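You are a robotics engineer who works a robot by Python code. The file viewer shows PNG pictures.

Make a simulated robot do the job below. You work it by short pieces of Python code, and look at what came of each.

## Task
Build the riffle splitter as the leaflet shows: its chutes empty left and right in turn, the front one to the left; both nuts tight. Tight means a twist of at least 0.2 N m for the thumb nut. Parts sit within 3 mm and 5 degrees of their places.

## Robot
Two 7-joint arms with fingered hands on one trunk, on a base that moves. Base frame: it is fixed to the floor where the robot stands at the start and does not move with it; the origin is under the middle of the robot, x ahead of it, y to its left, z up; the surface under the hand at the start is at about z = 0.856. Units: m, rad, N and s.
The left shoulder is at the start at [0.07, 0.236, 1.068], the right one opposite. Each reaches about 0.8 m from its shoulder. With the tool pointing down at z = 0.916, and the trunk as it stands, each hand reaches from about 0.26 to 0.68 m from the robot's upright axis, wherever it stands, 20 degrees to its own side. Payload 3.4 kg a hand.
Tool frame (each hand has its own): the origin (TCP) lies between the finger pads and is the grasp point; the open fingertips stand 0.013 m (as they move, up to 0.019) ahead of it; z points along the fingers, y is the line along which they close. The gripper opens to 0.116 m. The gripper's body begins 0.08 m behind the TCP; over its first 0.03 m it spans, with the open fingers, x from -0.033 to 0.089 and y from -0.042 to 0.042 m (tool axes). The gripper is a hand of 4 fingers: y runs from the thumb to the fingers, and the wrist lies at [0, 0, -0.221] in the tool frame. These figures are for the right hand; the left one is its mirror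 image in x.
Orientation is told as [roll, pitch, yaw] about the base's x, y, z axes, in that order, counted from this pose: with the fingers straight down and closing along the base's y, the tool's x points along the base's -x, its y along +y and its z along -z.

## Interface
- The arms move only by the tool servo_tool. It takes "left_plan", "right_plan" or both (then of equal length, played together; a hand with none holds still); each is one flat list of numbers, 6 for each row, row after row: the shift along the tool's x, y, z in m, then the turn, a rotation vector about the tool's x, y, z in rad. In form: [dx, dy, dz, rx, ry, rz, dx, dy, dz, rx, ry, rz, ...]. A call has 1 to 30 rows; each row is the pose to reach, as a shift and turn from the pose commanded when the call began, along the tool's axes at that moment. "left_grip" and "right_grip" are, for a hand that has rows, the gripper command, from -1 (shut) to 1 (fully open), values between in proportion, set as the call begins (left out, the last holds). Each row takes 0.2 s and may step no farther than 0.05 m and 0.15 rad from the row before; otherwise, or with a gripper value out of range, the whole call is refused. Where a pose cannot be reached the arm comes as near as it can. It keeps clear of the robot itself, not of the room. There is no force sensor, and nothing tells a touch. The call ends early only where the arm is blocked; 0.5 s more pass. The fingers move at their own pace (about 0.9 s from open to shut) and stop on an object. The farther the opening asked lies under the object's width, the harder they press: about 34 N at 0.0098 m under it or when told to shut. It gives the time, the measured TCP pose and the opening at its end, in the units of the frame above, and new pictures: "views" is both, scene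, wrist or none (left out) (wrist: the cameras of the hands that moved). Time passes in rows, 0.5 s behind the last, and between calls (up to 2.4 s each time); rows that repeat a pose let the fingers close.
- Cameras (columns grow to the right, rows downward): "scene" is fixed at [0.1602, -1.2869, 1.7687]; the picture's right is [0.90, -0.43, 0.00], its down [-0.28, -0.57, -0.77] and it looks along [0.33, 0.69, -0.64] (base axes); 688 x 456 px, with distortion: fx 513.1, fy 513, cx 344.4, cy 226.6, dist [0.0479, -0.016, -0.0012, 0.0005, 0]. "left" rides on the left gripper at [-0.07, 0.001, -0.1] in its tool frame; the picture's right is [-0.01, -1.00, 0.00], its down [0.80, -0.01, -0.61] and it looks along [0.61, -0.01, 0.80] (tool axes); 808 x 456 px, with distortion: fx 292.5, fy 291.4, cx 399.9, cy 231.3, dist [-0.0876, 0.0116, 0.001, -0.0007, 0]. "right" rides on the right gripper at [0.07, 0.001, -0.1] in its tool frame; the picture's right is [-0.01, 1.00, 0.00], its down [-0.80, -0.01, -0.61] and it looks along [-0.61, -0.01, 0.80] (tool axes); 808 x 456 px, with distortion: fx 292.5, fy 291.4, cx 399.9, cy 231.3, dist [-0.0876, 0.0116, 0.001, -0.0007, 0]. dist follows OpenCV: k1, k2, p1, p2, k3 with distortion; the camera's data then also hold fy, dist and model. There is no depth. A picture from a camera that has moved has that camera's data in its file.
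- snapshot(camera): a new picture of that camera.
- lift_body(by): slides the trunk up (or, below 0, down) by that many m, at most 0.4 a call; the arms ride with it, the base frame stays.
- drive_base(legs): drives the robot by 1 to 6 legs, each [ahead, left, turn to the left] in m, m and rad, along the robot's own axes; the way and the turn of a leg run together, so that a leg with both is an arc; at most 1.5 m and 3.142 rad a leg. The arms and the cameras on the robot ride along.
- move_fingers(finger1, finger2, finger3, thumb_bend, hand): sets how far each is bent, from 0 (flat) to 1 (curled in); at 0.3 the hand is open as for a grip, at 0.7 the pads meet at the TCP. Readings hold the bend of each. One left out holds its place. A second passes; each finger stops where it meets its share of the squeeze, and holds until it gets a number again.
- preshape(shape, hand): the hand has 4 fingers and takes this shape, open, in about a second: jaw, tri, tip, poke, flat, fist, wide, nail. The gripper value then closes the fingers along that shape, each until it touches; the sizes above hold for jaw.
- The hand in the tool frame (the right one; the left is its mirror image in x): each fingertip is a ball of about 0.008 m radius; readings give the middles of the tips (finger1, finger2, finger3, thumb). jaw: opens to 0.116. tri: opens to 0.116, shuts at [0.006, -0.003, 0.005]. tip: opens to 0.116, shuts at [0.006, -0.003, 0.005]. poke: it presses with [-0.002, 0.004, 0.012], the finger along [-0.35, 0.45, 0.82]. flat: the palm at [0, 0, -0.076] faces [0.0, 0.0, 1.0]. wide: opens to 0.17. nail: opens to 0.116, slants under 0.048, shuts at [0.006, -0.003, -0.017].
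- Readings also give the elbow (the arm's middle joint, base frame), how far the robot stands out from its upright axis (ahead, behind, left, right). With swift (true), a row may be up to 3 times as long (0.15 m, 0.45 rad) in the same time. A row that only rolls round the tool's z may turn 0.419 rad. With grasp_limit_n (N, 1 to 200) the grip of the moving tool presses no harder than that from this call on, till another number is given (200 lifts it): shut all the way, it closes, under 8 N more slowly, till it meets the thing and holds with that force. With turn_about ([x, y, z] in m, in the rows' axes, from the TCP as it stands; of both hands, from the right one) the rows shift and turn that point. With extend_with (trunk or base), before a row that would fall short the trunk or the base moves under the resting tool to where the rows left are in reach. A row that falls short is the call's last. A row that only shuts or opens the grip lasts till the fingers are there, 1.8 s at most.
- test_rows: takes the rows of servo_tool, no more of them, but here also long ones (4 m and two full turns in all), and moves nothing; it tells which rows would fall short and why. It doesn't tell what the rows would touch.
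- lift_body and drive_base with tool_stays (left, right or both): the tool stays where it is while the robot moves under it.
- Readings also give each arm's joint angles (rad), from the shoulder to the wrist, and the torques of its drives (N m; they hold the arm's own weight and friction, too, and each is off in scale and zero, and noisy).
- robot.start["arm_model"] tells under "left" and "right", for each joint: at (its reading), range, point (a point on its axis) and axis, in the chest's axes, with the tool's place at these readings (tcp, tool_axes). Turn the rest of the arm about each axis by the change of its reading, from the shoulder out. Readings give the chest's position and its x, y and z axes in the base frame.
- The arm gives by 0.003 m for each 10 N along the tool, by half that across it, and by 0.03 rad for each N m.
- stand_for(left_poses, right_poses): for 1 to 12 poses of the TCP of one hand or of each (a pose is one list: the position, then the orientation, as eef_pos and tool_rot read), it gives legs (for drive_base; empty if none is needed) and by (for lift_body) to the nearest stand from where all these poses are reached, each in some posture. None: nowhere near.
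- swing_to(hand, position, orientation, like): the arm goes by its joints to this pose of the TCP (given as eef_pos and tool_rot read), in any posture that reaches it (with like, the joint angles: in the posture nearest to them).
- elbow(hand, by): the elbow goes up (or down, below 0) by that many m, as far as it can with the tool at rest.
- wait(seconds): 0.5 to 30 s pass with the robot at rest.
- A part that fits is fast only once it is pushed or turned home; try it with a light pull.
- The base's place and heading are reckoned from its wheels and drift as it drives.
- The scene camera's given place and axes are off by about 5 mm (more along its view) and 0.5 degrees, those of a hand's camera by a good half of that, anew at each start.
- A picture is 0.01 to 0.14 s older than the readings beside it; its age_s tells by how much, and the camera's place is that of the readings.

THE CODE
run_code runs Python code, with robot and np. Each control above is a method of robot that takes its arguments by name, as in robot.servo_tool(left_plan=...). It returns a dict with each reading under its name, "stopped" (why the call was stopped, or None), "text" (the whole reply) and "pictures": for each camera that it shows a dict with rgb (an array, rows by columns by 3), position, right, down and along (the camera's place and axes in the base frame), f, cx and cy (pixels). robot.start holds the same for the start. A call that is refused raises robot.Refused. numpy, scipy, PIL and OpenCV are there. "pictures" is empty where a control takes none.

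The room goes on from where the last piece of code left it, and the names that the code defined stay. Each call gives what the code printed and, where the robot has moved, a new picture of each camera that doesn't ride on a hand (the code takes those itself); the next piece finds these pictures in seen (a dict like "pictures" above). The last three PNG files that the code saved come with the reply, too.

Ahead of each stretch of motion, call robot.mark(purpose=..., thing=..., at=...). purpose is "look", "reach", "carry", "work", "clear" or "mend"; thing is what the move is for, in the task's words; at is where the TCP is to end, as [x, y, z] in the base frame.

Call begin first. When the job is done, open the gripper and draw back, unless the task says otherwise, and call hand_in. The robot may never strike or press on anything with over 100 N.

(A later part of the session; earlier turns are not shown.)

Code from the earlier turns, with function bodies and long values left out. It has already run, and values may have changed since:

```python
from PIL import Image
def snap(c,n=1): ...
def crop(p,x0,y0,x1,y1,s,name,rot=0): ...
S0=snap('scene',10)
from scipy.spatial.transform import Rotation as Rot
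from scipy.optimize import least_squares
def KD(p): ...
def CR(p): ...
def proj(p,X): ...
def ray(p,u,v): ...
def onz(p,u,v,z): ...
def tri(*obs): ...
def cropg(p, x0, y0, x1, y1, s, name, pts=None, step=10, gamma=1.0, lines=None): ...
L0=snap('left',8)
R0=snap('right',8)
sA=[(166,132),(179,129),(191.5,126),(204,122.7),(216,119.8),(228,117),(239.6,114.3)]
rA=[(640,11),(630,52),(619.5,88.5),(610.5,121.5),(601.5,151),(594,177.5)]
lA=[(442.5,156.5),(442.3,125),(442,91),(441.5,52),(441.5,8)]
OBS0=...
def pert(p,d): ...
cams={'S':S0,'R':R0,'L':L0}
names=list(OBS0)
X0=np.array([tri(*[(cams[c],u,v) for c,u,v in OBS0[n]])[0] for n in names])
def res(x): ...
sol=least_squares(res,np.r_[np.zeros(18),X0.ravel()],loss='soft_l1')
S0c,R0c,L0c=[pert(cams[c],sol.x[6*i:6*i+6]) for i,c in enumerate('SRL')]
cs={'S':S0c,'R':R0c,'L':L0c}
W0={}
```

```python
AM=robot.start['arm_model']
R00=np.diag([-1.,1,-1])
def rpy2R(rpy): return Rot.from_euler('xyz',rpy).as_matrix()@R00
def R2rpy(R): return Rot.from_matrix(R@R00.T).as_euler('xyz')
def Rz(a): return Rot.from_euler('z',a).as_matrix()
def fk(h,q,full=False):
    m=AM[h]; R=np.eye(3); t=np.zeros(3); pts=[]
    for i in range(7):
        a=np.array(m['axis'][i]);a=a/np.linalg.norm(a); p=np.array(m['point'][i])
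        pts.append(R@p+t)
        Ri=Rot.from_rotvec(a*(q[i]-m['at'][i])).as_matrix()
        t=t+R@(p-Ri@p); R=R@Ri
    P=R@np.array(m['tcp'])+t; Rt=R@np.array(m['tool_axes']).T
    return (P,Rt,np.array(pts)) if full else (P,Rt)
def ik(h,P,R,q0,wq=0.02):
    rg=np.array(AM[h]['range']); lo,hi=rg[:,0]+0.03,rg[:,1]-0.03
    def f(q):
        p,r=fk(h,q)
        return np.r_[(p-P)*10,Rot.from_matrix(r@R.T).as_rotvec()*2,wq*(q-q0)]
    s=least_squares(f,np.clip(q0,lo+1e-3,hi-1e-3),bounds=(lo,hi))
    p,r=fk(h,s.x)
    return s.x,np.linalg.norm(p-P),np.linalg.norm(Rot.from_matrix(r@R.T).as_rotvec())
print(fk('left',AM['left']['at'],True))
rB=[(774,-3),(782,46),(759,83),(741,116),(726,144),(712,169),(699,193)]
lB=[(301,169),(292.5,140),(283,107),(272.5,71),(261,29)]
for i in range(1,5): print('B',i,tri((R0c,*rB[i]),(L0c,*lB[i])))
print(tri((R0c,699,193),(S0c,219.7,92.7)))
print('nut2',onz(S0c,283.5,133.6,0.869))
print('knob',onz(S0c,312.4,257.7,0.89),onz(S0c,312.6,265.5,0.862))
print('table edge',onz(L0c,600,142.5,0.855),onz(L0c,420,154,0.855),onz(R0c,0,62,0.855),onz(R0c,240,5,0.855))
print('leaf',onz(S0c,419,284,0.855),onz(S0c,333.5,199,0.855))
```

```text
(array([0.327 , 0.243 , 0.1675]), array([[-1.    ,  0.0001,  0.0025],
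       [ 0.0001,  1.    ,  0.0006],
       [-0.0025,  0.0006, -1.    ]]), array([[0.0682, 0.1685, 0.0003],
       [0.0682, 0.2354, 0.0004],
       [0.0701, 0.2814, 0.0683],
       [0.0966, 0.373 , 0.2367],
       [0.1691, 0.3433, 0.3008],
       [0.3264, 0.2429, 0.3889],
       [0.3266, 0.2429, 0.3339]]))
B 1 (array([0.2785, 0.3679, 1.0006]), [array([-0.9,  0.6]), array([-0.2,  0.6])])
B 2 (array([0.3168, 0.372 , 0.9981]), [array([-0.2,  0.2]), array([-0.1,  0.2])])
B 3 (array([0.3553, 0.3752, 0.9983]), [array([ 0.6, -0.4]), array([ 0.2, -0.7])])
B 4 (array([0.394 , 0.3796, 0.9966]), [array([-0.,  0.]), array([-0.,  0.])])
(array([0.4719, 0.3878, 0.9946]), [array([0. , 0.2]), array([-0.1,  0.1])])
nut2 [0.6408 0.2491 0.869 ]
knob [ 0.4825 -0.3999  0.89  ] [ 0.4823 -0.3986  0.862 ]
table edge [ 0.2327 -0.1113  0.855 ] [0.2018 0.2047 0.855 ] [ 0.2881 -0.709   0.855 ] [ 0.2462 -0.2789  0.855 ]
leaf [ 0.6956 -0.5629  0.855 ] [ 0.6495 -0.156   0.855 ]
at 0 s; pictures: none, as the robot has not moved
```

```python
print('leg',onz(S0c,210,317,0.0))
FC=np.array([0.4374,-0.1729,0.]); FY=0.093
def W2B(X): return Rz(FY)@np.array(X,float)+FC
def B2W(X): return Rz(-FY)@(np.array(X,float)-FC)
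for n in W0: print(n,B2W(W0[n]))
print('leg',B2W(onz(S0c,210,317,0.0)))
qn=np.array([1.0,0.8,0,1.2,0,1.2,0])
def evalstand(bx,by,cz,h='left'):
    out=[]
    for (x,y,z,yaw) in [(-.146,.553,.985,0),(.086,.553,.985,0),(.086,.553,1.09,0),(-.146,.376,.985,0),(.086,.376,1.09,0),(.117,.063,1.04,0),(.117,.063,1.15,0),(-.099,.063,1.04,0),(.099,-.063,1.04,np.pi),(.099,-.063,1.15,np.pi),(-.117,-.063,1.04,np.pi)]:
        P_=np.array([x-bx,y-by,z-cz]); R=Rz(yaw)@R00
        w=P_+[0,0,.221]-np.array([0.068,0.2354,0])
        out.append(np.linalg.norm(w))
    return np.array(out).round(2)
for bx in(-.42,-.38):
  for by in (0.0,0.03):
    for cz in (1.2,1.3,1.4): print(bx,by,cz,evalstand(bx,by,cz))
def poseB(x,y,z,yaw): return list(W2B([x,y,z]))+[0,0,float(yaw+FY)]
ps=[poseB(*a) for a in [(-.146,.553,.985,0),(.086,.553,.985,0),(.086,.553,1.09,0),(-.146,.376,.985,0),(.117,.063,1.04,0),(.117,.063,1.15,0),(-.099,.063,1.04,0),(.099,-.063,1.04,-np.pi),(.099,-.063,1.15,-np.pi),(-.117,-.063,1.04,-np.pi)]]
print(robot.stand_for(left_poses=[[float(v) for v in p] for p in ps]))
```

```text
leg [0.255  0.3319 0.    ]
NL [-0.1504  0.0783  1.0266]
NR [-0.15   -0.0787  1.0263]
FL [0.1503 0.0776 1.027 ]
FR [ 0.1499 -0.0774  1.0271]
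NLin [-0.1267  0.0779  1.0258]
boltL [-0.1398  0.1222  0.8565]
earL [-0.1505  0.1319  0.8538]
studN [-0.1407 -0.0002  1.0488]
studF [0.1393 0.0012 1.0475]
baseFR [ 0.1497 -0.1089  0.8578]
nut1 [-0.1294 -0.2596  0.8687]
lidNR [-0.0895 -0.2855  0.8616]
lidNL [-0.089  -0.1652  0.8617]
p1NL [-0.1106 -0.3739  0.9085]
p1NR [-0.1106 -0.4622  0.909 ]
p1FR [ 0.1362 -0.4608  0.9089]
p2NL [ 0.2962 -0.6004  0.9065]
p2NR [ 0.2956 -0.8455  0.9072]
p2FL [ 0.3861 -0.6016  0.9073]
p2FR [ 0.384  -0.8482  0.9082]
p2bNL [ 0.2953 -0.6024  0.8561]
matNL [-0.1685 -0.4843  0.8569]
matFR [ 0.1963 -0.7338  0.8582]
hFR [0.3103 0.0853 0.9105]
hFL [0.3205 0.3091 0.9123]
hNL [0.2107 0.3168 0.9077]
hhole [0.2491 0.0588 0.8594]
rackA_NR [-0.1723  0.2369  0.9688]
A0 [-0.1461  0.3759  0.9961]
A1 [-0.1073  0.3762  0.996 ]
A2 [-0.0691  0.376   0.9953]
A3 [-0.0304  0.3761  0.9954]
A4 [0.0083 0.3756 0.9951]
A5 [0.0474 0.3765 0.9944]
leg [-0.1347  0.5196  0.    ]
-0.42 0.0 1.2 [0.38 0.54 0.55 0.25 0.47 0.5  0.53 0.31 0.54 0.57 0.38]
-0.42 0.0 1.3 [0.39 0.55 0.54 0.27 0.46 0.5  0.5  0.31 0.54 0.55 0.38]
-0.42 0.0 1.4 [0.43 0.57 0.55 0.32 0.47 0.52 0.5  0.34 0.56 0.54 0.4 ]
-0.42 0.03 1.2 [0.35 0.52 0.54 0.23 0.47 0.51 0.54 0.33 0.56 0.58 0.41]
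-0.42 0.03 1.3 [0.37 0.53 0.52 0.25 0.45 0.51 0.52 0.33 0.56 0.56 0.41]
-0.42 0.03 1.4 [0.4  0.56 0.53 0.3  0.46 0.53 0.51 0.35 0.57 0.56 0.43]
-0.38 0.0 1.2 [0.36 0.51 0.52 0.22 0.44 0.47 0.49 0.28 0.51 0.54 0.36]
-0.38 0.0 1.3 [0.37 0.52 0.51 0.24 0.42 0.46 0.47 0.28 0.51 0.51 0.36]
-0.38 0.0 1.4 [0.41 0.54 0.52 0.29 0.43 0.48 0.46 0.31 0.53 0.51 0.38]
-0.38 0.03 1.2 [0.33 0.49 0.5  0.2  0.43 0.48 0.5  0.3  0.53 0.55 0.39]
-0.38 0.03 1.3 [0.35 0.5  0.49 0.22 0.41 0.48 0.48 0.3  0.53 0.53 0.38]
-0.38 0.03 1.4 [0.38 0.53 0.5  0.28 0.42 0.49 0.48 0.33 0.54 0.53 0.41]
{'stopped': None, 'text': 'legs: [[0.0, -0.15, 0.0], [0.0, 0.0, -0.524]]\nby: 0.3', 'legs': [[0.0, -0.15, 0.0], [0.0, 0.0, -0.524]], 'by': 0.3, 'pictures': {}}
at 0 s; pictures: scene
```

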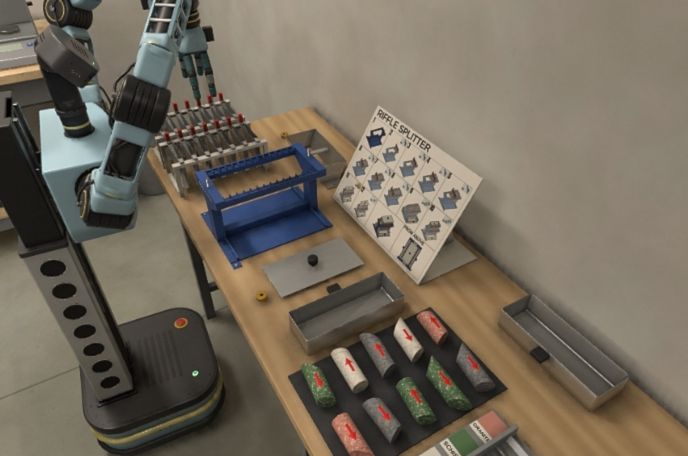

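```python
bx,by,cz=-0.39,0.0,1.31
def pathik(h,q,poses,n=8):
    p0,r0=fk(h,q); out=[]
    yaw0=poses[0][1]
    for (Pt,yaw) in poses:
        for s in np.linspace(0,1,n+1)[1:]:
            q,e1,e2=ik(h,p0+(Pt-p0)*s,Rz(yaw0+(yaw-yaw0)*s)@R00,q,0.05)
        p0=Pt;yaw0=yaw
        print(q.round(2),round(e1,4),round(e2,3),fk(h,q,True)[2][3].round(2))
    return q
def rel(x,y,z): return np.array([x-bx,y-by,z-cz])
q=np.array(AM['left']['at'])
for sgn in (1,-1):
    print(sgn)
    pathik('left',q,[(rel(-.05,.376,1.15),0),(rel(.086,.376,.985),0),(rel(.117,.063,1.15),0),(rel(.086,.553,.985),0),(rel(.099,-.063,1.15),sgn*np.pi),(rel(.099,-.063,1.04),sgn*np.pi),(rel(-.146,.376,.985),0),(rel(-.099,.063,1.04),0),(rel(-.146,.553,.985),0),(rel(-.117,-.063,1.04),sgn*np.pi)])
```

```text
1
[ 0.4   1.91 -0.33  2.21 -1.27  1.46 -1.07] 0.0001 0.0 [0.06 0.5  0.09]
[ 0.6   0.98 -0.59  1.6  -2.05  1.68 -1.23] 0.0 0.0 [ 0.18  0.45 -0.12]
[ 1.33  0.28 -1.04  1.42 -1.9   1.98 -0.56] 0.0 0.0 [ 0.33  0.29 -0.05]
[ 0.91  1.15 -0.93  1.06 -1.8   1.47 -1.74] 0.0001 0.0 [ 0.18  0.48 -0.07]
[ 1.35 -0.12 -1.03  1.12 -2.04  1.96  2.66] 0.0001 0.0 [ 0.33  0.18 -0.04]
[ 1.17 -0.08 -1.15  1.13 -2.14  1.77  2.63] 0.0 0.0 [ 0.32  0.19 -0.09]
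[ 0.83  1.95 -1.4   2.46 -1.83  1.04 -0.97] 0.0001 0.001 [0.02 0.5  0.06]
[ 1.04  0.57 -1.31  2.31 -1.93  1.83  0.07] 0.0 0.0 [ 0.28  0.36 -0.12]
[ 0.92  2.03 -1.5   1.93 -1.47  0.99 -1.69] 0.0 0.0 [-0.01  0.49  0.06]
[ 0.7   0.09 -1.15  2.01 -2.31  1.98  2.97] 0.0227 0.17 [ 0.25  0.23 -0.2 ]
-1
[ 0.4   1.91 -0.33  2.21 -1.27  1.46 -1.07] 0.0001 0.0 [0.06 0.5  0.09]
[ 0.6   0.98 -0.59  1.6  -2.05  1.68 -1.23] 0.0 0.0 [ 0.18  0.45 -0.12]
[ 1.33  0.28 -1.04  1.42 -1.9   1.98 -0.56] 0.0 0.0 [ 0.33  0.29 -0.05]
[ 0.91  1.15 -0.93  1.06 -1.8   1.47 -1.74] 0.0001 0.0 [ 0.18  0.48 -0.07]
[ 1.8   0.12 -1.66  1.58 -1.57  1.45 -2.97] 0.0367 0.36 [0.34 0.24 0.06]
[ 1.83  0.03 -2.03  1.58 -1.57  1.08 -2.97] 0.0287 0.321 [0.34 0.22 0.06]
[ 1.55  1.99 -2.    2.46 -1.92  1.29 -1.05] 0.0 0.0 [-0.02  0.5  -0.01]
[ 1.54  0.59 -1.73  2.31 -1.71  1.46  0.16] 0.0 0.0 [ 0.31  0.36 -0.01]
[ 1.47  2.05 -1.84  1.93 -1.66  1.22 -1.69] 0.0 0.0 [-0.03  0.49  0.  ]
[ 1.46  0.1  -1.66  1.98 -1.71  1.52 -2.82] 0.0001 0.0 [ 0.34  0.23 -0.03]
at 0 s; pictures: none, as the robot has not moved
```

```python
robot.mark(purpose='reach',thing='chutes',at=[0.35,0.06,1.234])
r=robot.lift_body(by=0.24,tool_stays='both'); print(r['text'])
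r=robot.drive_base(legs=[[0.039,-0.211,0.093]]); print(r['text'])
r=robot.preshape(shape='tip',hand='left'); print(r['text'])
ST=r
L1=snap('left',6);R1=snap('right',6)
cropg(L1,0,0,808,456,2,'a.png',step=50); cropg(R1,0,0,808,456,2,'b.png',step=50)
```

```text
time: 4.0
left_eef_pos: [0.3318, 0.2439, 1.2338]
left_tool_rot: [-0.001, 0.0, 0.001]
left_opening: 0.1159
left_shape: jaw
left_bend: [0.3, 0.3, 0.3, 0.3]
left_fingertips: [[-0.0189, 0.0661, 0.0041], [0.0198, 0.066, 0.0053], [0.019, -0.066, 0.0044], [-0.019, -0.0662, 0.0058]]
left_joint angles: [-0.035, 2.227, 0.44, 2.262, -0.833, 1.415, -0.775]
left_joint torques: [5.27, 4.28, 3.75, -3.6, -0.04, -0.05, 0.02]
left_elbow: [0.1023, 0.4478, 1.4844]
right_eef_pos: [0.3428, -0.0598, 1.2371]
right_tool_rot: [-0.001, 0.002, -0.002]
right_opening: 0.1157
right_shape: jaw
right_bend: [0.3, 0.3, 0.3, 0.3]
right_fingertips: [[0.0192, 0.065, 0.0058], [-0.018, 0.0665, 0.0049], [-0.0185, -0.0657, 0.0055], [0.0195, -0.0656, 0.0054]]
right_joint angles: [2.512, 0.487, -1.995, 2.021, -0.791, 1.351, 2.831]
right_joint torques: [7.57, -0.11, 4.43, -3.33, 0.08, 0.1, -0.05]
right_elbow: [0.2272, -0.3411, 1.5051]
trunk travel left (down, up): [-0.815, 0.125]
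robot x, y, heading: [-0.0005, -0.0019, 0.001]
stands out: [0.427, 0.263, 0.523, 0.408]
chest position: [0.0028, 0.0007, 1.3078]
chest axes: [[1.0, 0.0, -0.0018], [0.0, 1.0, -0.0006], [0.0018, 0.0006, 1.0]]
time: 6.6
left_eef_pos: [0.3524, 0.0685, 1.2344]
left_tool_rot: [-0.002, 0.002, 0.098]
left_opening: 0.1159
left_shape: jaw
left_bend: [0.3, 0.3, 0.3, 0.3]
left_fingertips: [[-0.0189, 0.0661, 0.0041], [0.0198, 0.066, 0.0053], [0.019, -0.066, 0.0044], [-0.019, -0.0662, 0.0058]]
left_joint angles: [-0.033, 2.227, 0.44, 2.262, -0.831, 1.419, -0.777]
left_joint torques: [4.8, 4.84, 3.93, -4.1, -0.01, -0.1, -0.01]
left_elbow: [0.1058, 0.243, 1.4851]
right_eef_pos: [0.3935, -0.2347, 1.2369]
right_tool_rot: [-0.001, 0.0, 0.093]
right_opening: 0.1157
right_shape: jaw
right_bend: [0.3, 0.3, 0.3, 0.3]
right_fingertips: [[0.0192, 0.065, 0.0058], [-0.018, 0.0665, 0.0049], [-0.0185, -0.0657, 0.0055], [0.0195, -0.0656, 0.0054]]
right_joint angles: [2.512, 0.487, -1.995, 2.019, -0.789, 1.351, 2.831]
right_joint torques: [6.96, -0.18, 4.03, -3.61, 0.05, 0.17, -0.1]
right_elbow: [0.3078, -0.5257, 1.5056]
trunk travel left (down, up): [-0.815, 0.125]
robot x, y, heading: [0.042, -0.2113, 0.098]
stands out: [0.427, 0.263, 0.524, 0.407]
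chest position: [0.0486, -0.2069, 1.3083]
chest axes: [[0.9954, 0.0957, -0.0016], [-0.0957, 0.9954, -0.0014], [0.0014, 0.0016, 1.0]]
time: 7.5
left_eef_pos: [0.3528, 0.0662, 1.2343]
left_tool_rot: [-0.002, 0.002, 0.098]
left_opening: 0.1159
left_shape: tip
left_bend: [0.3, 0.3, 0.3, 0.3]
left_fingertips: [[-0.0189, 0.0661, 0.0041], [0.0198, 0.066, 0.0053], [0.019, -0.066, 0.0044], [-0.019, -0.0662, 0.0058]]
left_joint angles: [-0.033, 2.227, 0.44, 2.262, -0.831, 1.419, -0.777]
left_joint torques: [5.0, 4.78, 3.82, -3.84, 0.01, -0.02, 0.01]
left_elbow: [0.1059, 0.2441, 1.4888]
right_eef_pos: [0.3941, -0.2354, 1.2378]
right_tool_rot: [0.001, 0.0, 0.093]
right_opening: 0.1157
right_shape: jaw
right_bend: [0.3, 0.3, 0.3, 0.3]
right_fingertips: [[0.0192, 0.065, 0.0058], [-0.018, 0.0665, 0.0049], [-0.0185, -0.0657, 0.0055], [0.0195, -0.0656, 0.0054]]
right_joint angles: [2.512, 0.487, -1.995, 2.019, -0.789, 1.353, 2.831]
right_joint torques: [7.62, 0.42, 4.39, -3.84, 0.09, 0.1, -0.09]
right_elbow: [0.3078, -0.5257, 1.5056]
trunk travel left (down, up): [-0.815, 0.125]
robot x, y, heading: [0.0419, -0.2113, 0.098]
stands out: [0.427, 0.263, 0.523, 0.408]
chest position: [0.0481, -0.208, 1.308]
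chest axes: [[0.9954, 0.0957, -0.0019], [-0.0957, 0.9954, -0.0006], [0.0018, 0.0008, 1.0]]
at 7 s; pictures: scene, a.png, b.png
```

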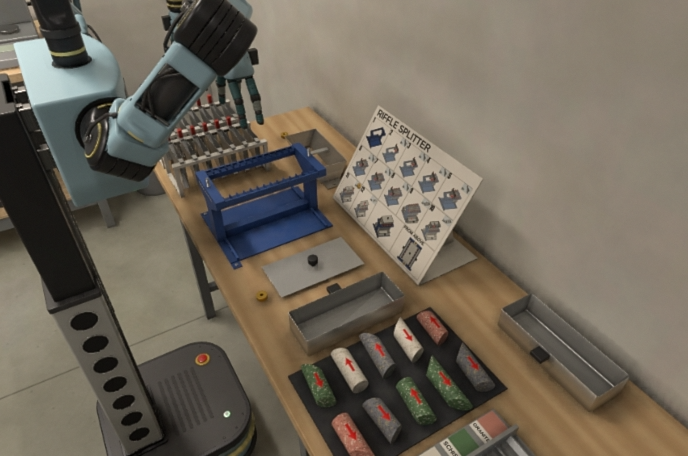

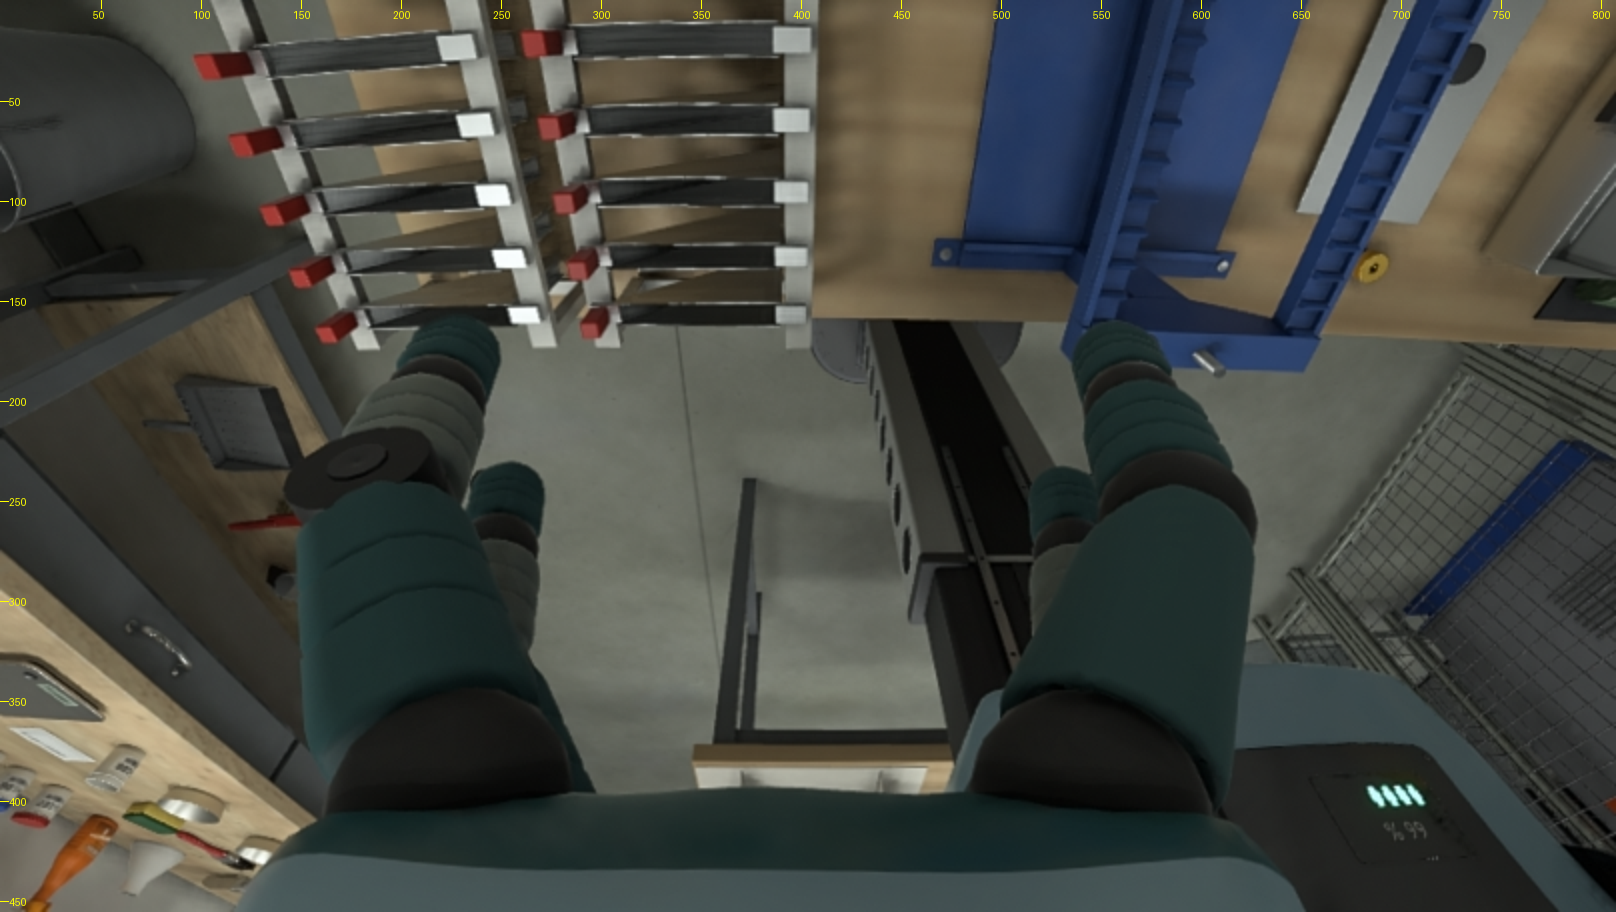

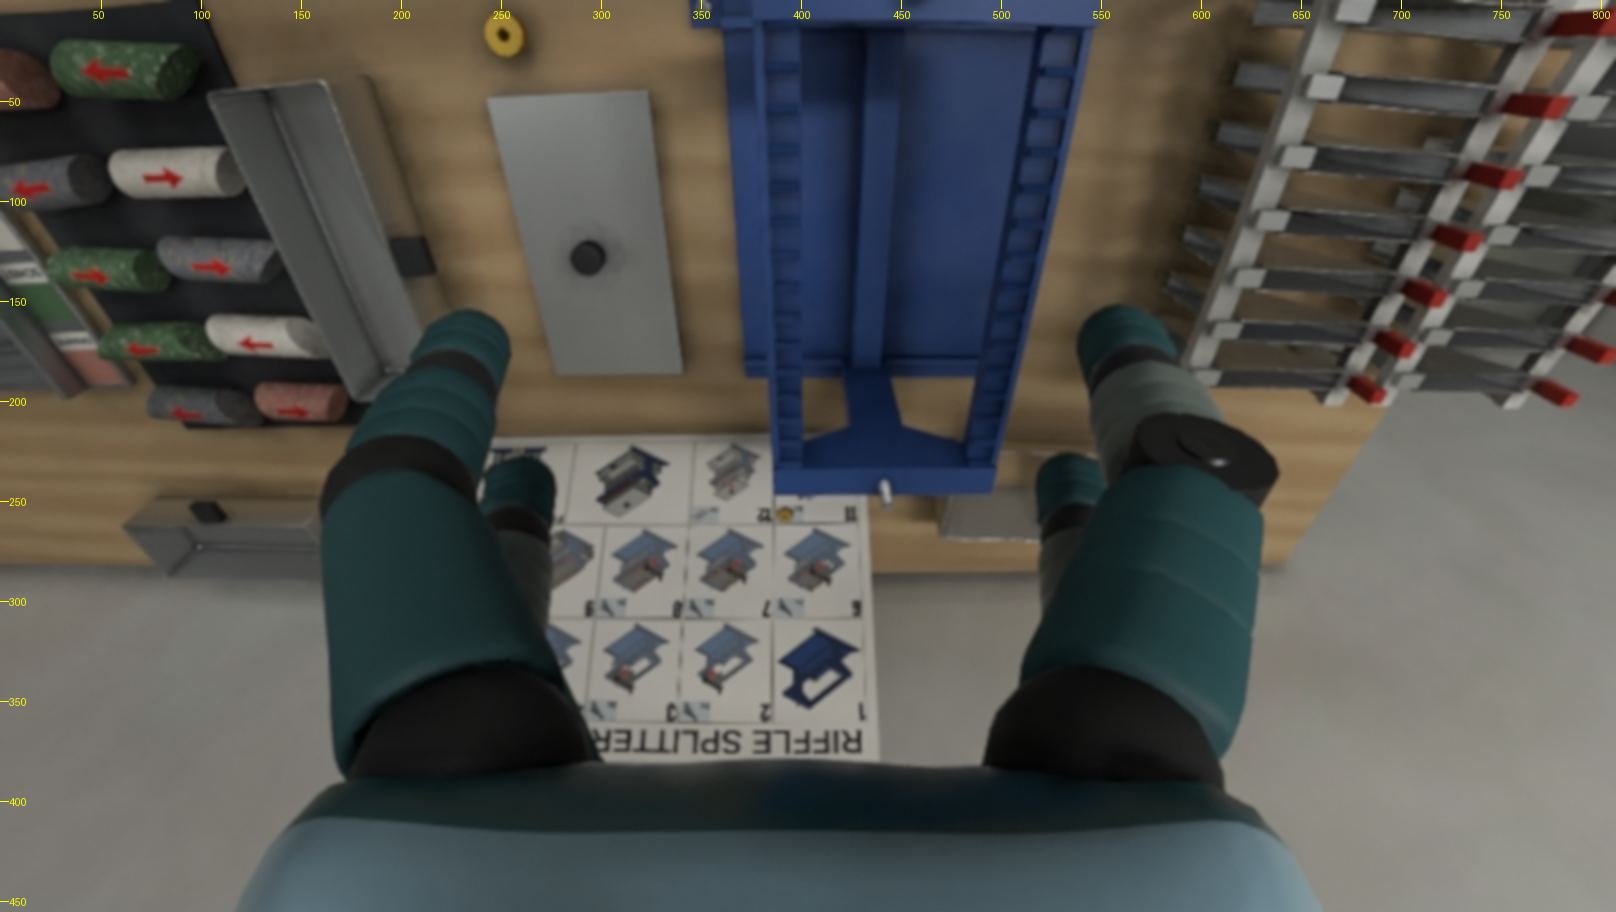

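```python
R1=snap('right',12)
im=Image.fromarray(R1['rgb']).crop((235,210,445,385)).resize((210*7,175*7),Image.LANCZOS).rotate(180)
from PIL import ImageFilter
im.filter(ImageFilter.UnsharpMask(10,120,0)).save('a.png')
cropg(R1,570,0,808,215,6,'b.png',gamma=0.8)
cropg(R1,335,0,560,265,5,'c.png',gamma=0.6)
```

```text
at 7 s; pictures: a.png, b.png, c.png
```

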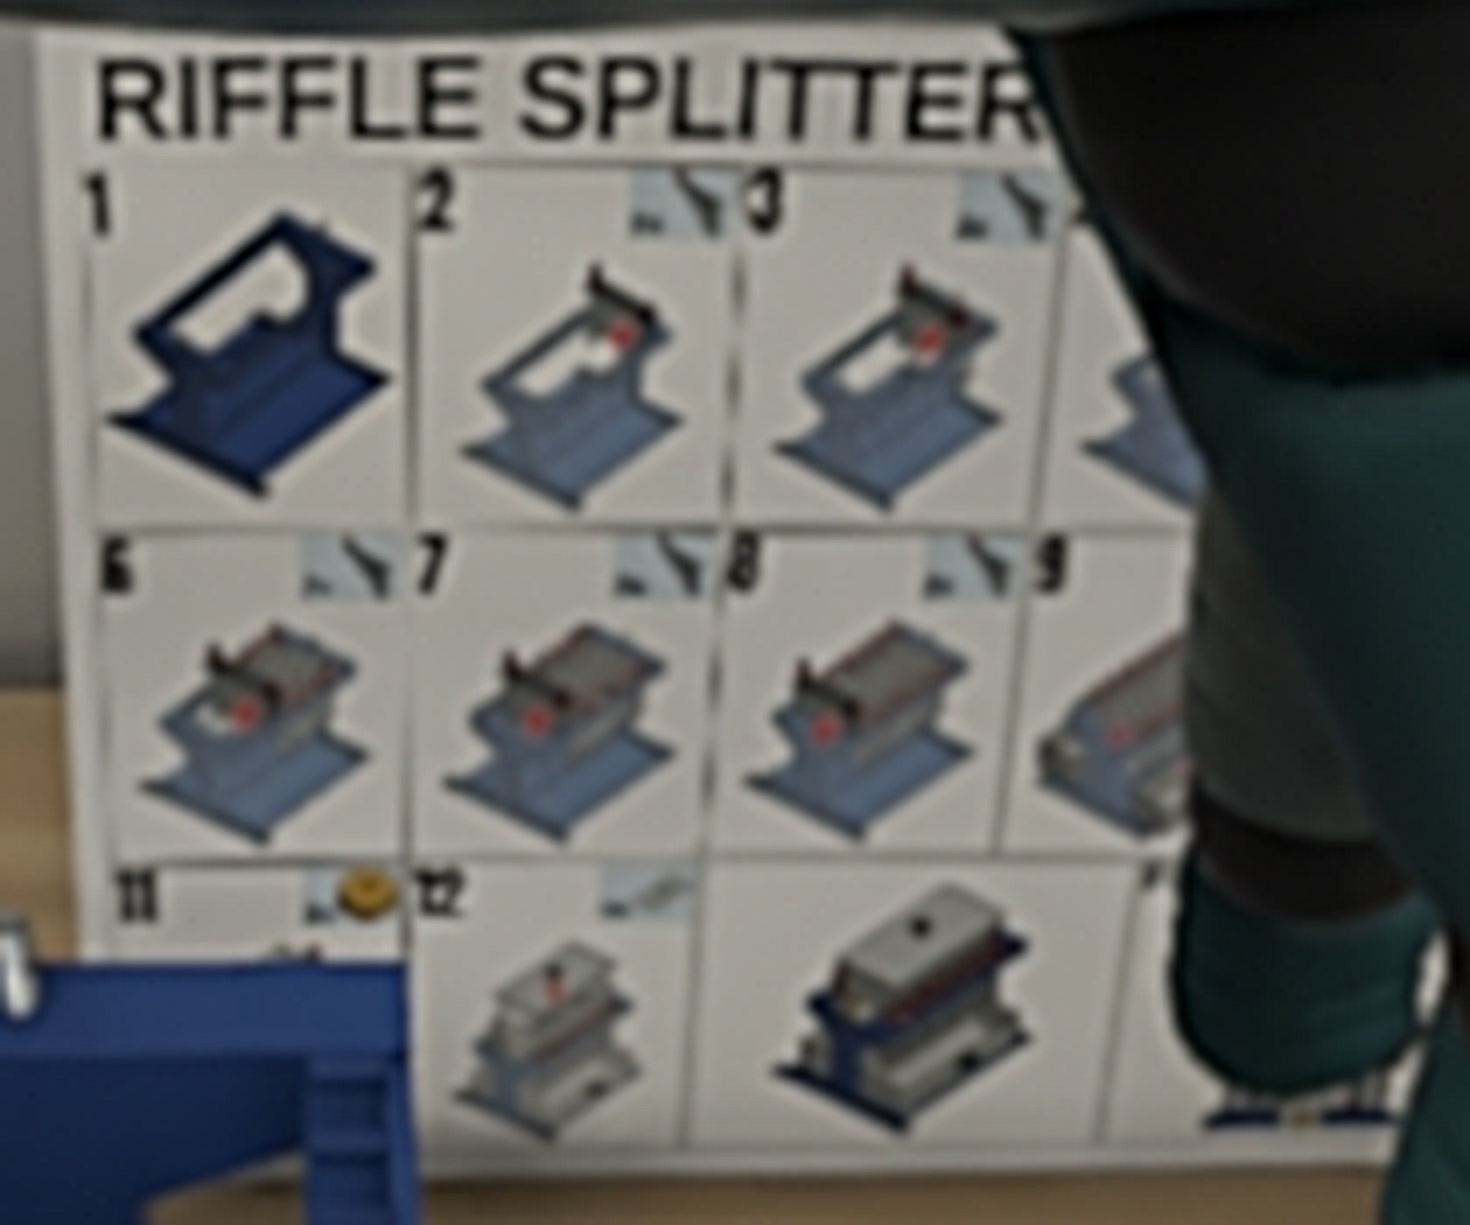

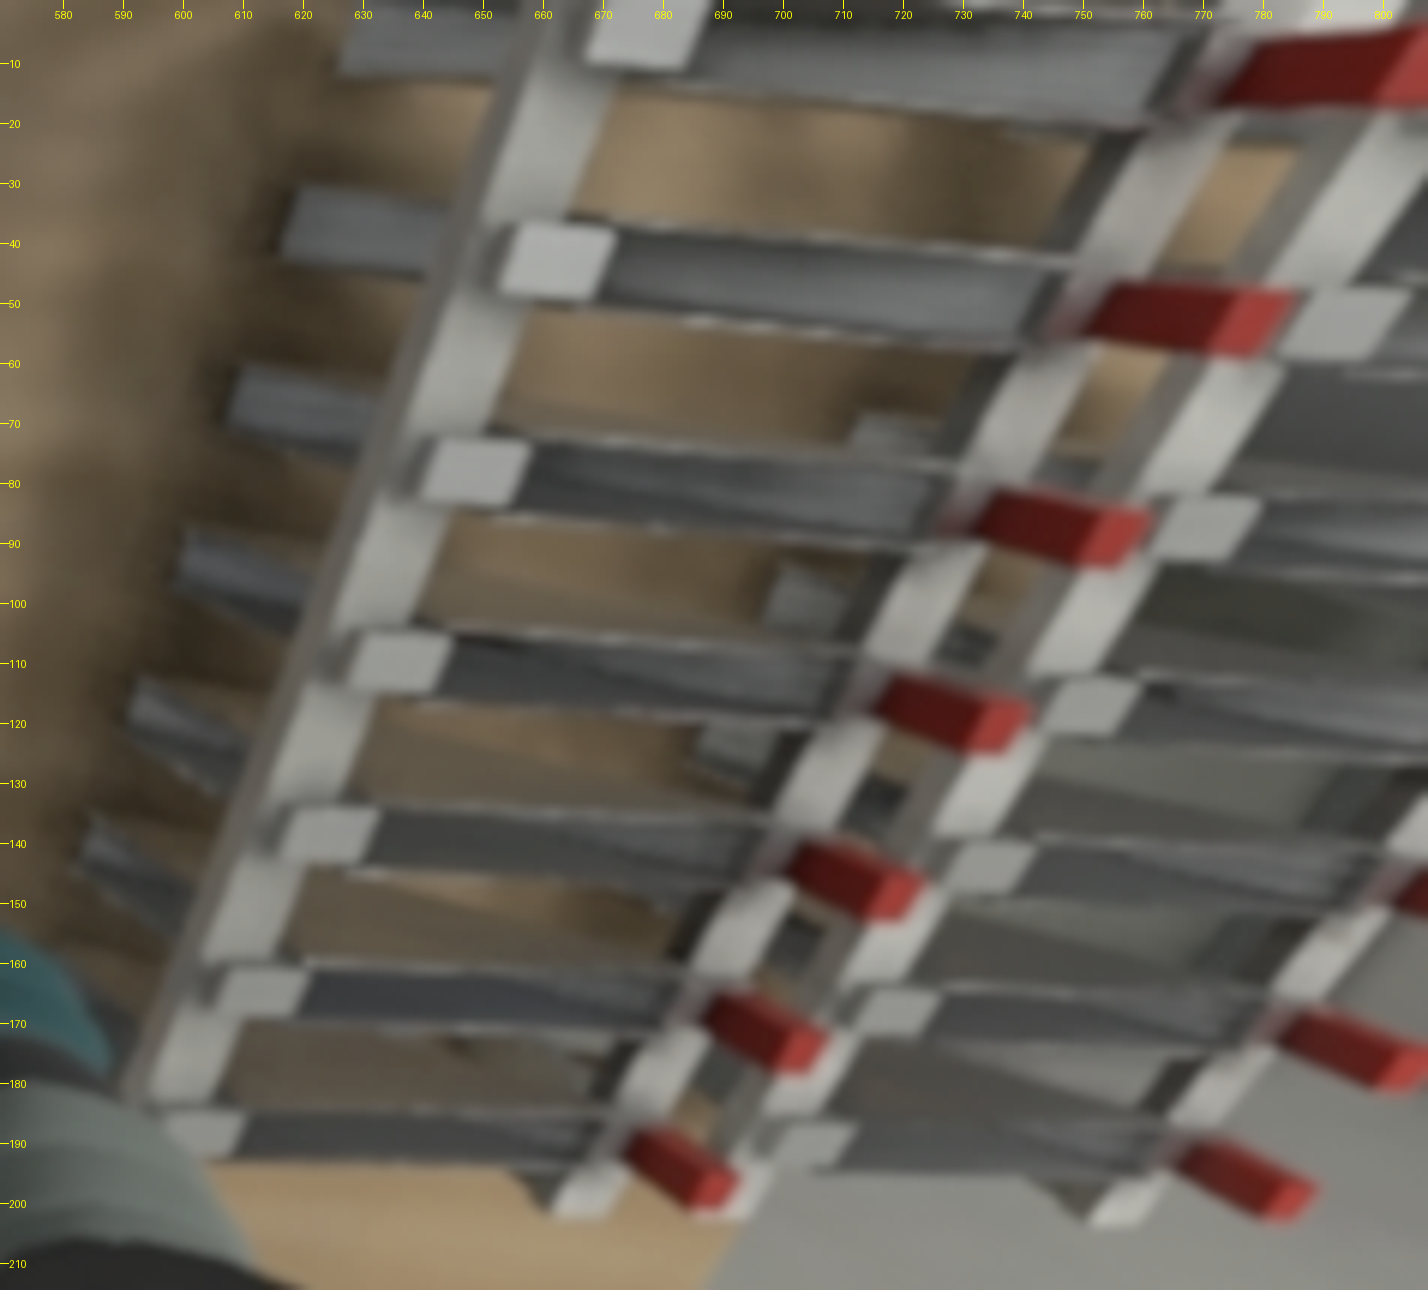

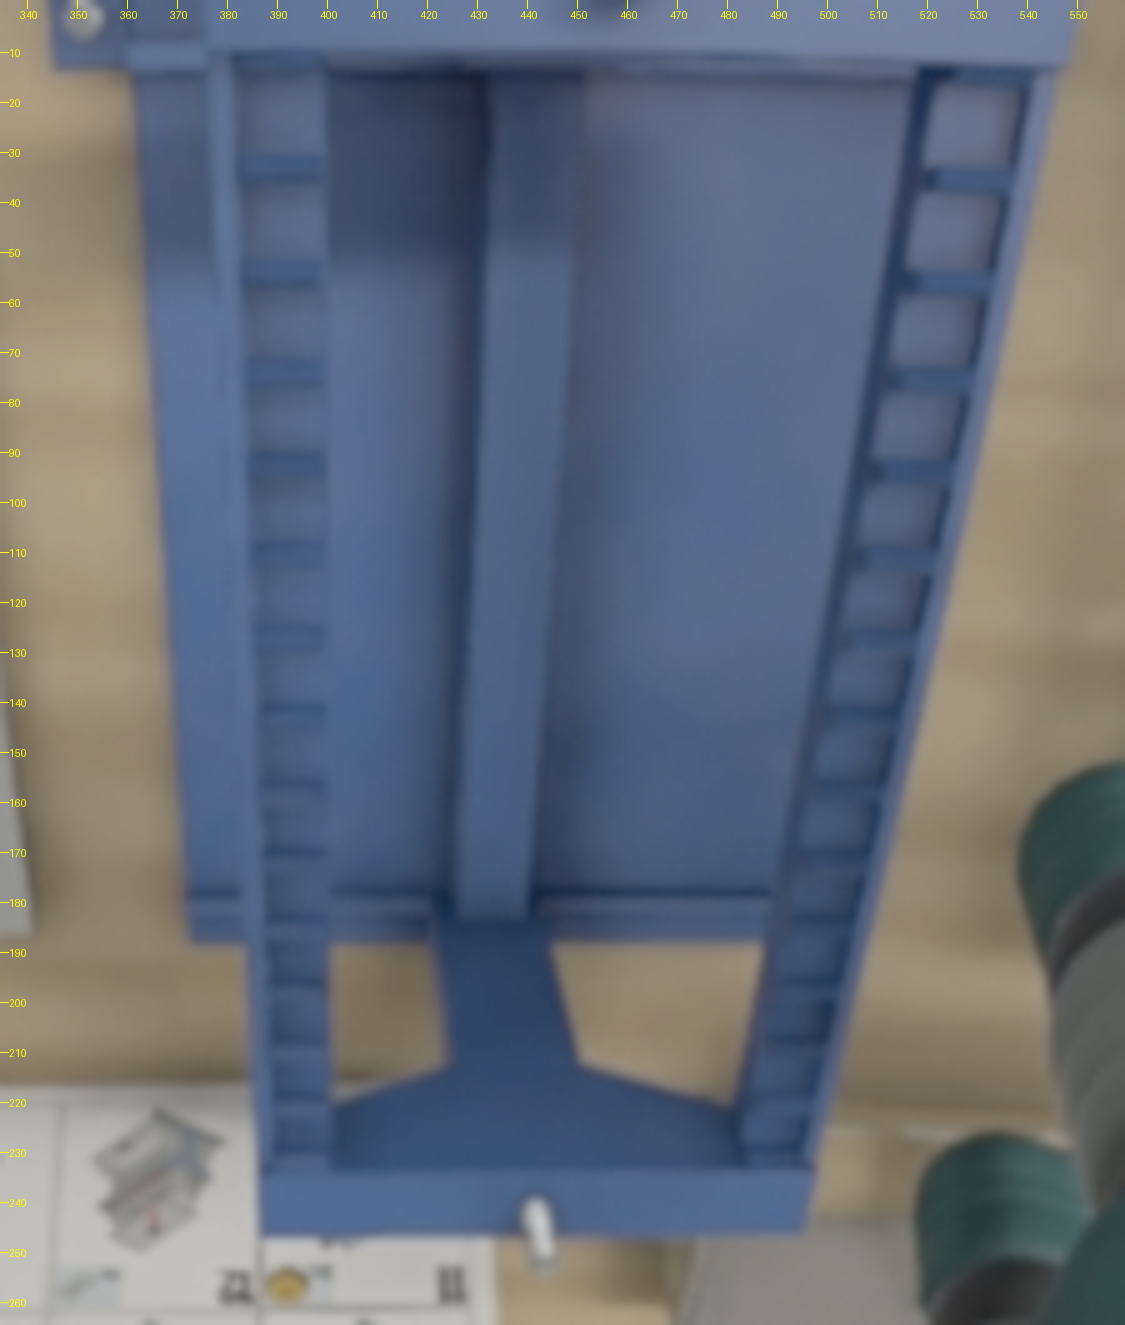

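```python
CMD={}
def meas(h,r=None):
    r=ST if r is None else r
    return np.array(r[h+'_eef_pos'],float),rpy2R(r[h+'_tool_rot'])
def sync(h=None):
    for k in ([h] if h else ['left','right']): CMD[k]=meas(k)
sync()
def RW(yaw,tilt=None):
    R=Rz(FY+yaw)@R00
    if tilt is not None: R=Rot.from_rotvec(Rz(FY)@np.array(tilt,float)).as_matrix()@R
    return R
def wpose(h,src=None):
    p,R=meas(h) if src is None else src[h]
    return B2W(p),Rot.from_matrix(Rz(-FY)@R@R00.T).as_euler('xyz')
def dense(p0,R0_,wps,blend=0.03):
    # wps: list of (pos,R); polyline with rounded corners
    Ps=[p0]+[np.array(w[0],float) for w in wps]; Rs=[R0_]+[w[1] for w in wps]
    bl=[0]+[(w[2] if len(w)>2 else blend) for w in wps]
    n=len(Ps)-1; L=[np.linalg.norm(Ps[i+1]-Ps[i]) for i in range(n)]
    def at(i,s):
        return Ps[i]+(Ps[i+1]-Ps[i])*s, Rot.from_rotvec(Rot.from_matrix(Rs[i+1]@Rs[i].T).as_rotvec()*s).as_matrix()@Rs[i]
    out=[]
    f0=[0 if i==0 else min(0.5,bl[i]/max(L[i],1e-6)) for i in range(n)]
    f1=[0 if i==n-1 else min(0.5,bl[i+1]/max(L[i],1e-6)) for i in range(n)]
    for i in range(n):
        for s in np.linspace(f0[i],1-f1[i],40): out.append(at(i,s))
        if i<n-1:
            for t in np.linspace(0,1,22)[1:-1]:
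                a=at(i,1-f1[i]*(1-t)); b=at(i+1,f0[i+1]*t)
                out.append((a[0]*(1-t)+b[0]*t, Rot.from_rotvec(Rot.from_matrix(b[1]@a[1].T).as_rotvec()*t).as_matrix()@a[1]))
    return out
def timed(D,v=0.045,w=0.14,v0=0.015,v1=0.012,acc=0.02,n=None):
    dp=np.array([np.linalg.norm(D[i+1][0]-D[i][0]) for i in range(len(D)-1)])
    dr=np.array([np.linalg.norm(Rot.from_matrix(D[i+1][1]@D[i][1].T).as_rotvec()) for i in range(len(D)-1)])
    ds=np.maximum(dp,dr*v/w)+1e-9; s=np.r_[0,np.cumsum(ds)]; sm=(s[1:]+s[:-1])/2
    vv=np.minimum(v,np.minimum(np.sqrt(v0**2+2*acc*sm),np.sqrt(v1**2+2*acc*(s[-1]-sm))))
    t=np.r_[0,np.cumsum(ds/vv)]
    N=max(1,int(np.ceil(t[-1]-1e-6))) if n is None else n
    out=[]
    for tt in np.linspace(0,t[-1],N+1)[1:]:
        i=min(np.searchsorted(t,tt)-1,len(D)-2); i=max(i,0); f=np.clip((tt-t[i])/(t[i+1]-t[i]),0,1)
        out.append((D[i][0]*(1-f)+D[i+1][0]*f,Rot.from_rotvec(Rot.from_matrix(D[i+1][1]@D[i][1].T).as_rotvec()*f).as_matrix()@D[i][1]))
    return out
def torows(h,poses):
    p0,R0_=CMD[h]; rows=[]
    for p,R in poses: rows+=list(R0_.T@(p-p0))+list(Rot.from_matrix(R0_.T@R).as_rotvec())
    return [float(x) for x in rows]
def plan(h,wps,n=None,**k): return timed(dense(*CMD[h],wps),n=n,**k)
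def brief(h):
    p,e=wpose(h); pc,ec=wpose(h,CMD)
    print(f"t={ST['time']} {h} W",p,e,'err',((p-pc)*1000).round(1),'open',ST[h+'_opening'],'q',ST[h+'_joint angles'],'stopped',ST['stopped'])
def run(left=None,right=None,quiet=False,**k):
    global ST
    N=max(len(left or []),len(right or []))
    for a in range(0,N,30):
        kw=dict(k)
        for h,ps in(('left',left),('right',right)):
            if ps: kw[h+'_plan']=torows(h,ps[a:a+30])
        ST=robot.servo_tool(**kw)
        for h,ps in(('left',left),('right',right)):
            if ps: CMD[h]=ps[a:a+30][-1]
        if ST['stopped']: print('STOPPED',ST['stopped']); print(ST['text']); break
    if not quiet:
        for h,ps in(('left',left),('right',right)):
            if ps: brief(h)
    return ST
def test(left=None,right=None):
    kw={}
    for h,ps in(('left',left),('right',right)):
        if ps: kw[h+'_plan']=torows(h,ps[:30])
    print(robot.test_rows(**kw)['text'])
def G(opening): return float(np.clip(opening/0.116*2-1,-1,1))
pl=plan('left',[(W2B([0.086,0.376,1.06]),RW(np.pi/2))])
pr=plan('right',[(W2B([-0.05,-0.38,1.20]),RW(0))],n=len(pl))
print(len(pl)); test(pl,pr)
print(wpose('left'),wpose('right'))
```

```text
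13
every row is in reach
left fingertips at the last pose, as now bent (base frame): [[0.42, 0.222, 1.056], [0.424, 0.184, 1.056], [0.555, 0.196, 1.056], [0.552, 0.234, 1.056]]
right fingertips at the last pose, as now bent (base frame): [[0.397, -0.493, 1.196], [0.435, -0.489, 1.196], [0.447, -0.621, 1.196], [0.409, -0.624, 1.196]]
(array([-0.062 ,  0.2459,  1.2343]), array([-0.002,  0.002,  0.005])) (array([-0.0489, -0.0582,  1.2378]), array([ 0.001,  0.   , -0.   ]))
at 7 s; pictures: scene
```

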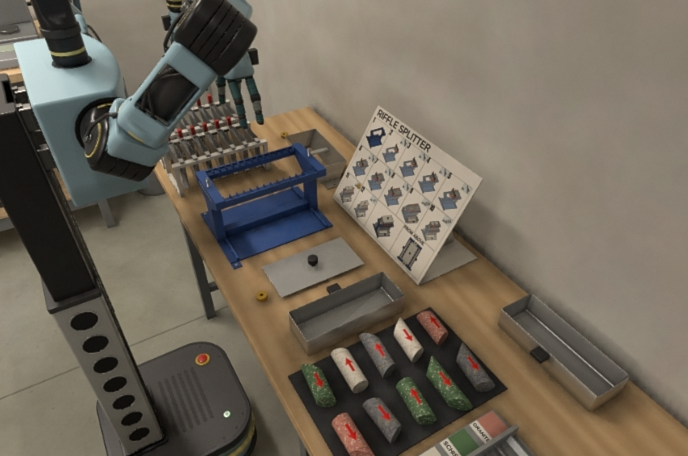

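```python
robot.mark(purpose='reach',thing='chute',at=[float(x) for x in W2B([0.086,0.376,1.06])])
run(pl,pr,left_grip=G(0.026))
print(ST['left_fingertips'],ST['left_bend'])
L2=snap('left',6);R2=snap('right',8)
cropg(L2,0,0,808,456,2,'a.png',step=50); cropg(R2,0,0,808,456,2,'b.png',step=50)
```

```text
t=11.5 left W [0.086  0.3763 1.0609] [-0.004  0.001  1.567] err [0.  0.3 0.9] open 0.0264 q [-0.71, 2.34, 0.248, 1.674, -0.97, 0.983, 0.291] stopped None
t=11.5 right W [-0.0506 -0.3817  1.2012] [ 0.001  0.    -0.   ] err [-0.6 -1.7  1.2] open 0.1157 q [2.536, 1.628, -2.115, 2.147, -1.374, 1.948, 2.142] stopped None
[[-0.0185, 0.0209, 0.0038], [0.0192, 0.0218, 0.0045], [0.0192, -0.0206, 0.0039], [-0.0186, -0.0213, 0.0052]] [0.61, 0.61, 0.61, 0.61]
at 12 s; pictures: scene, a.png, b.png
```

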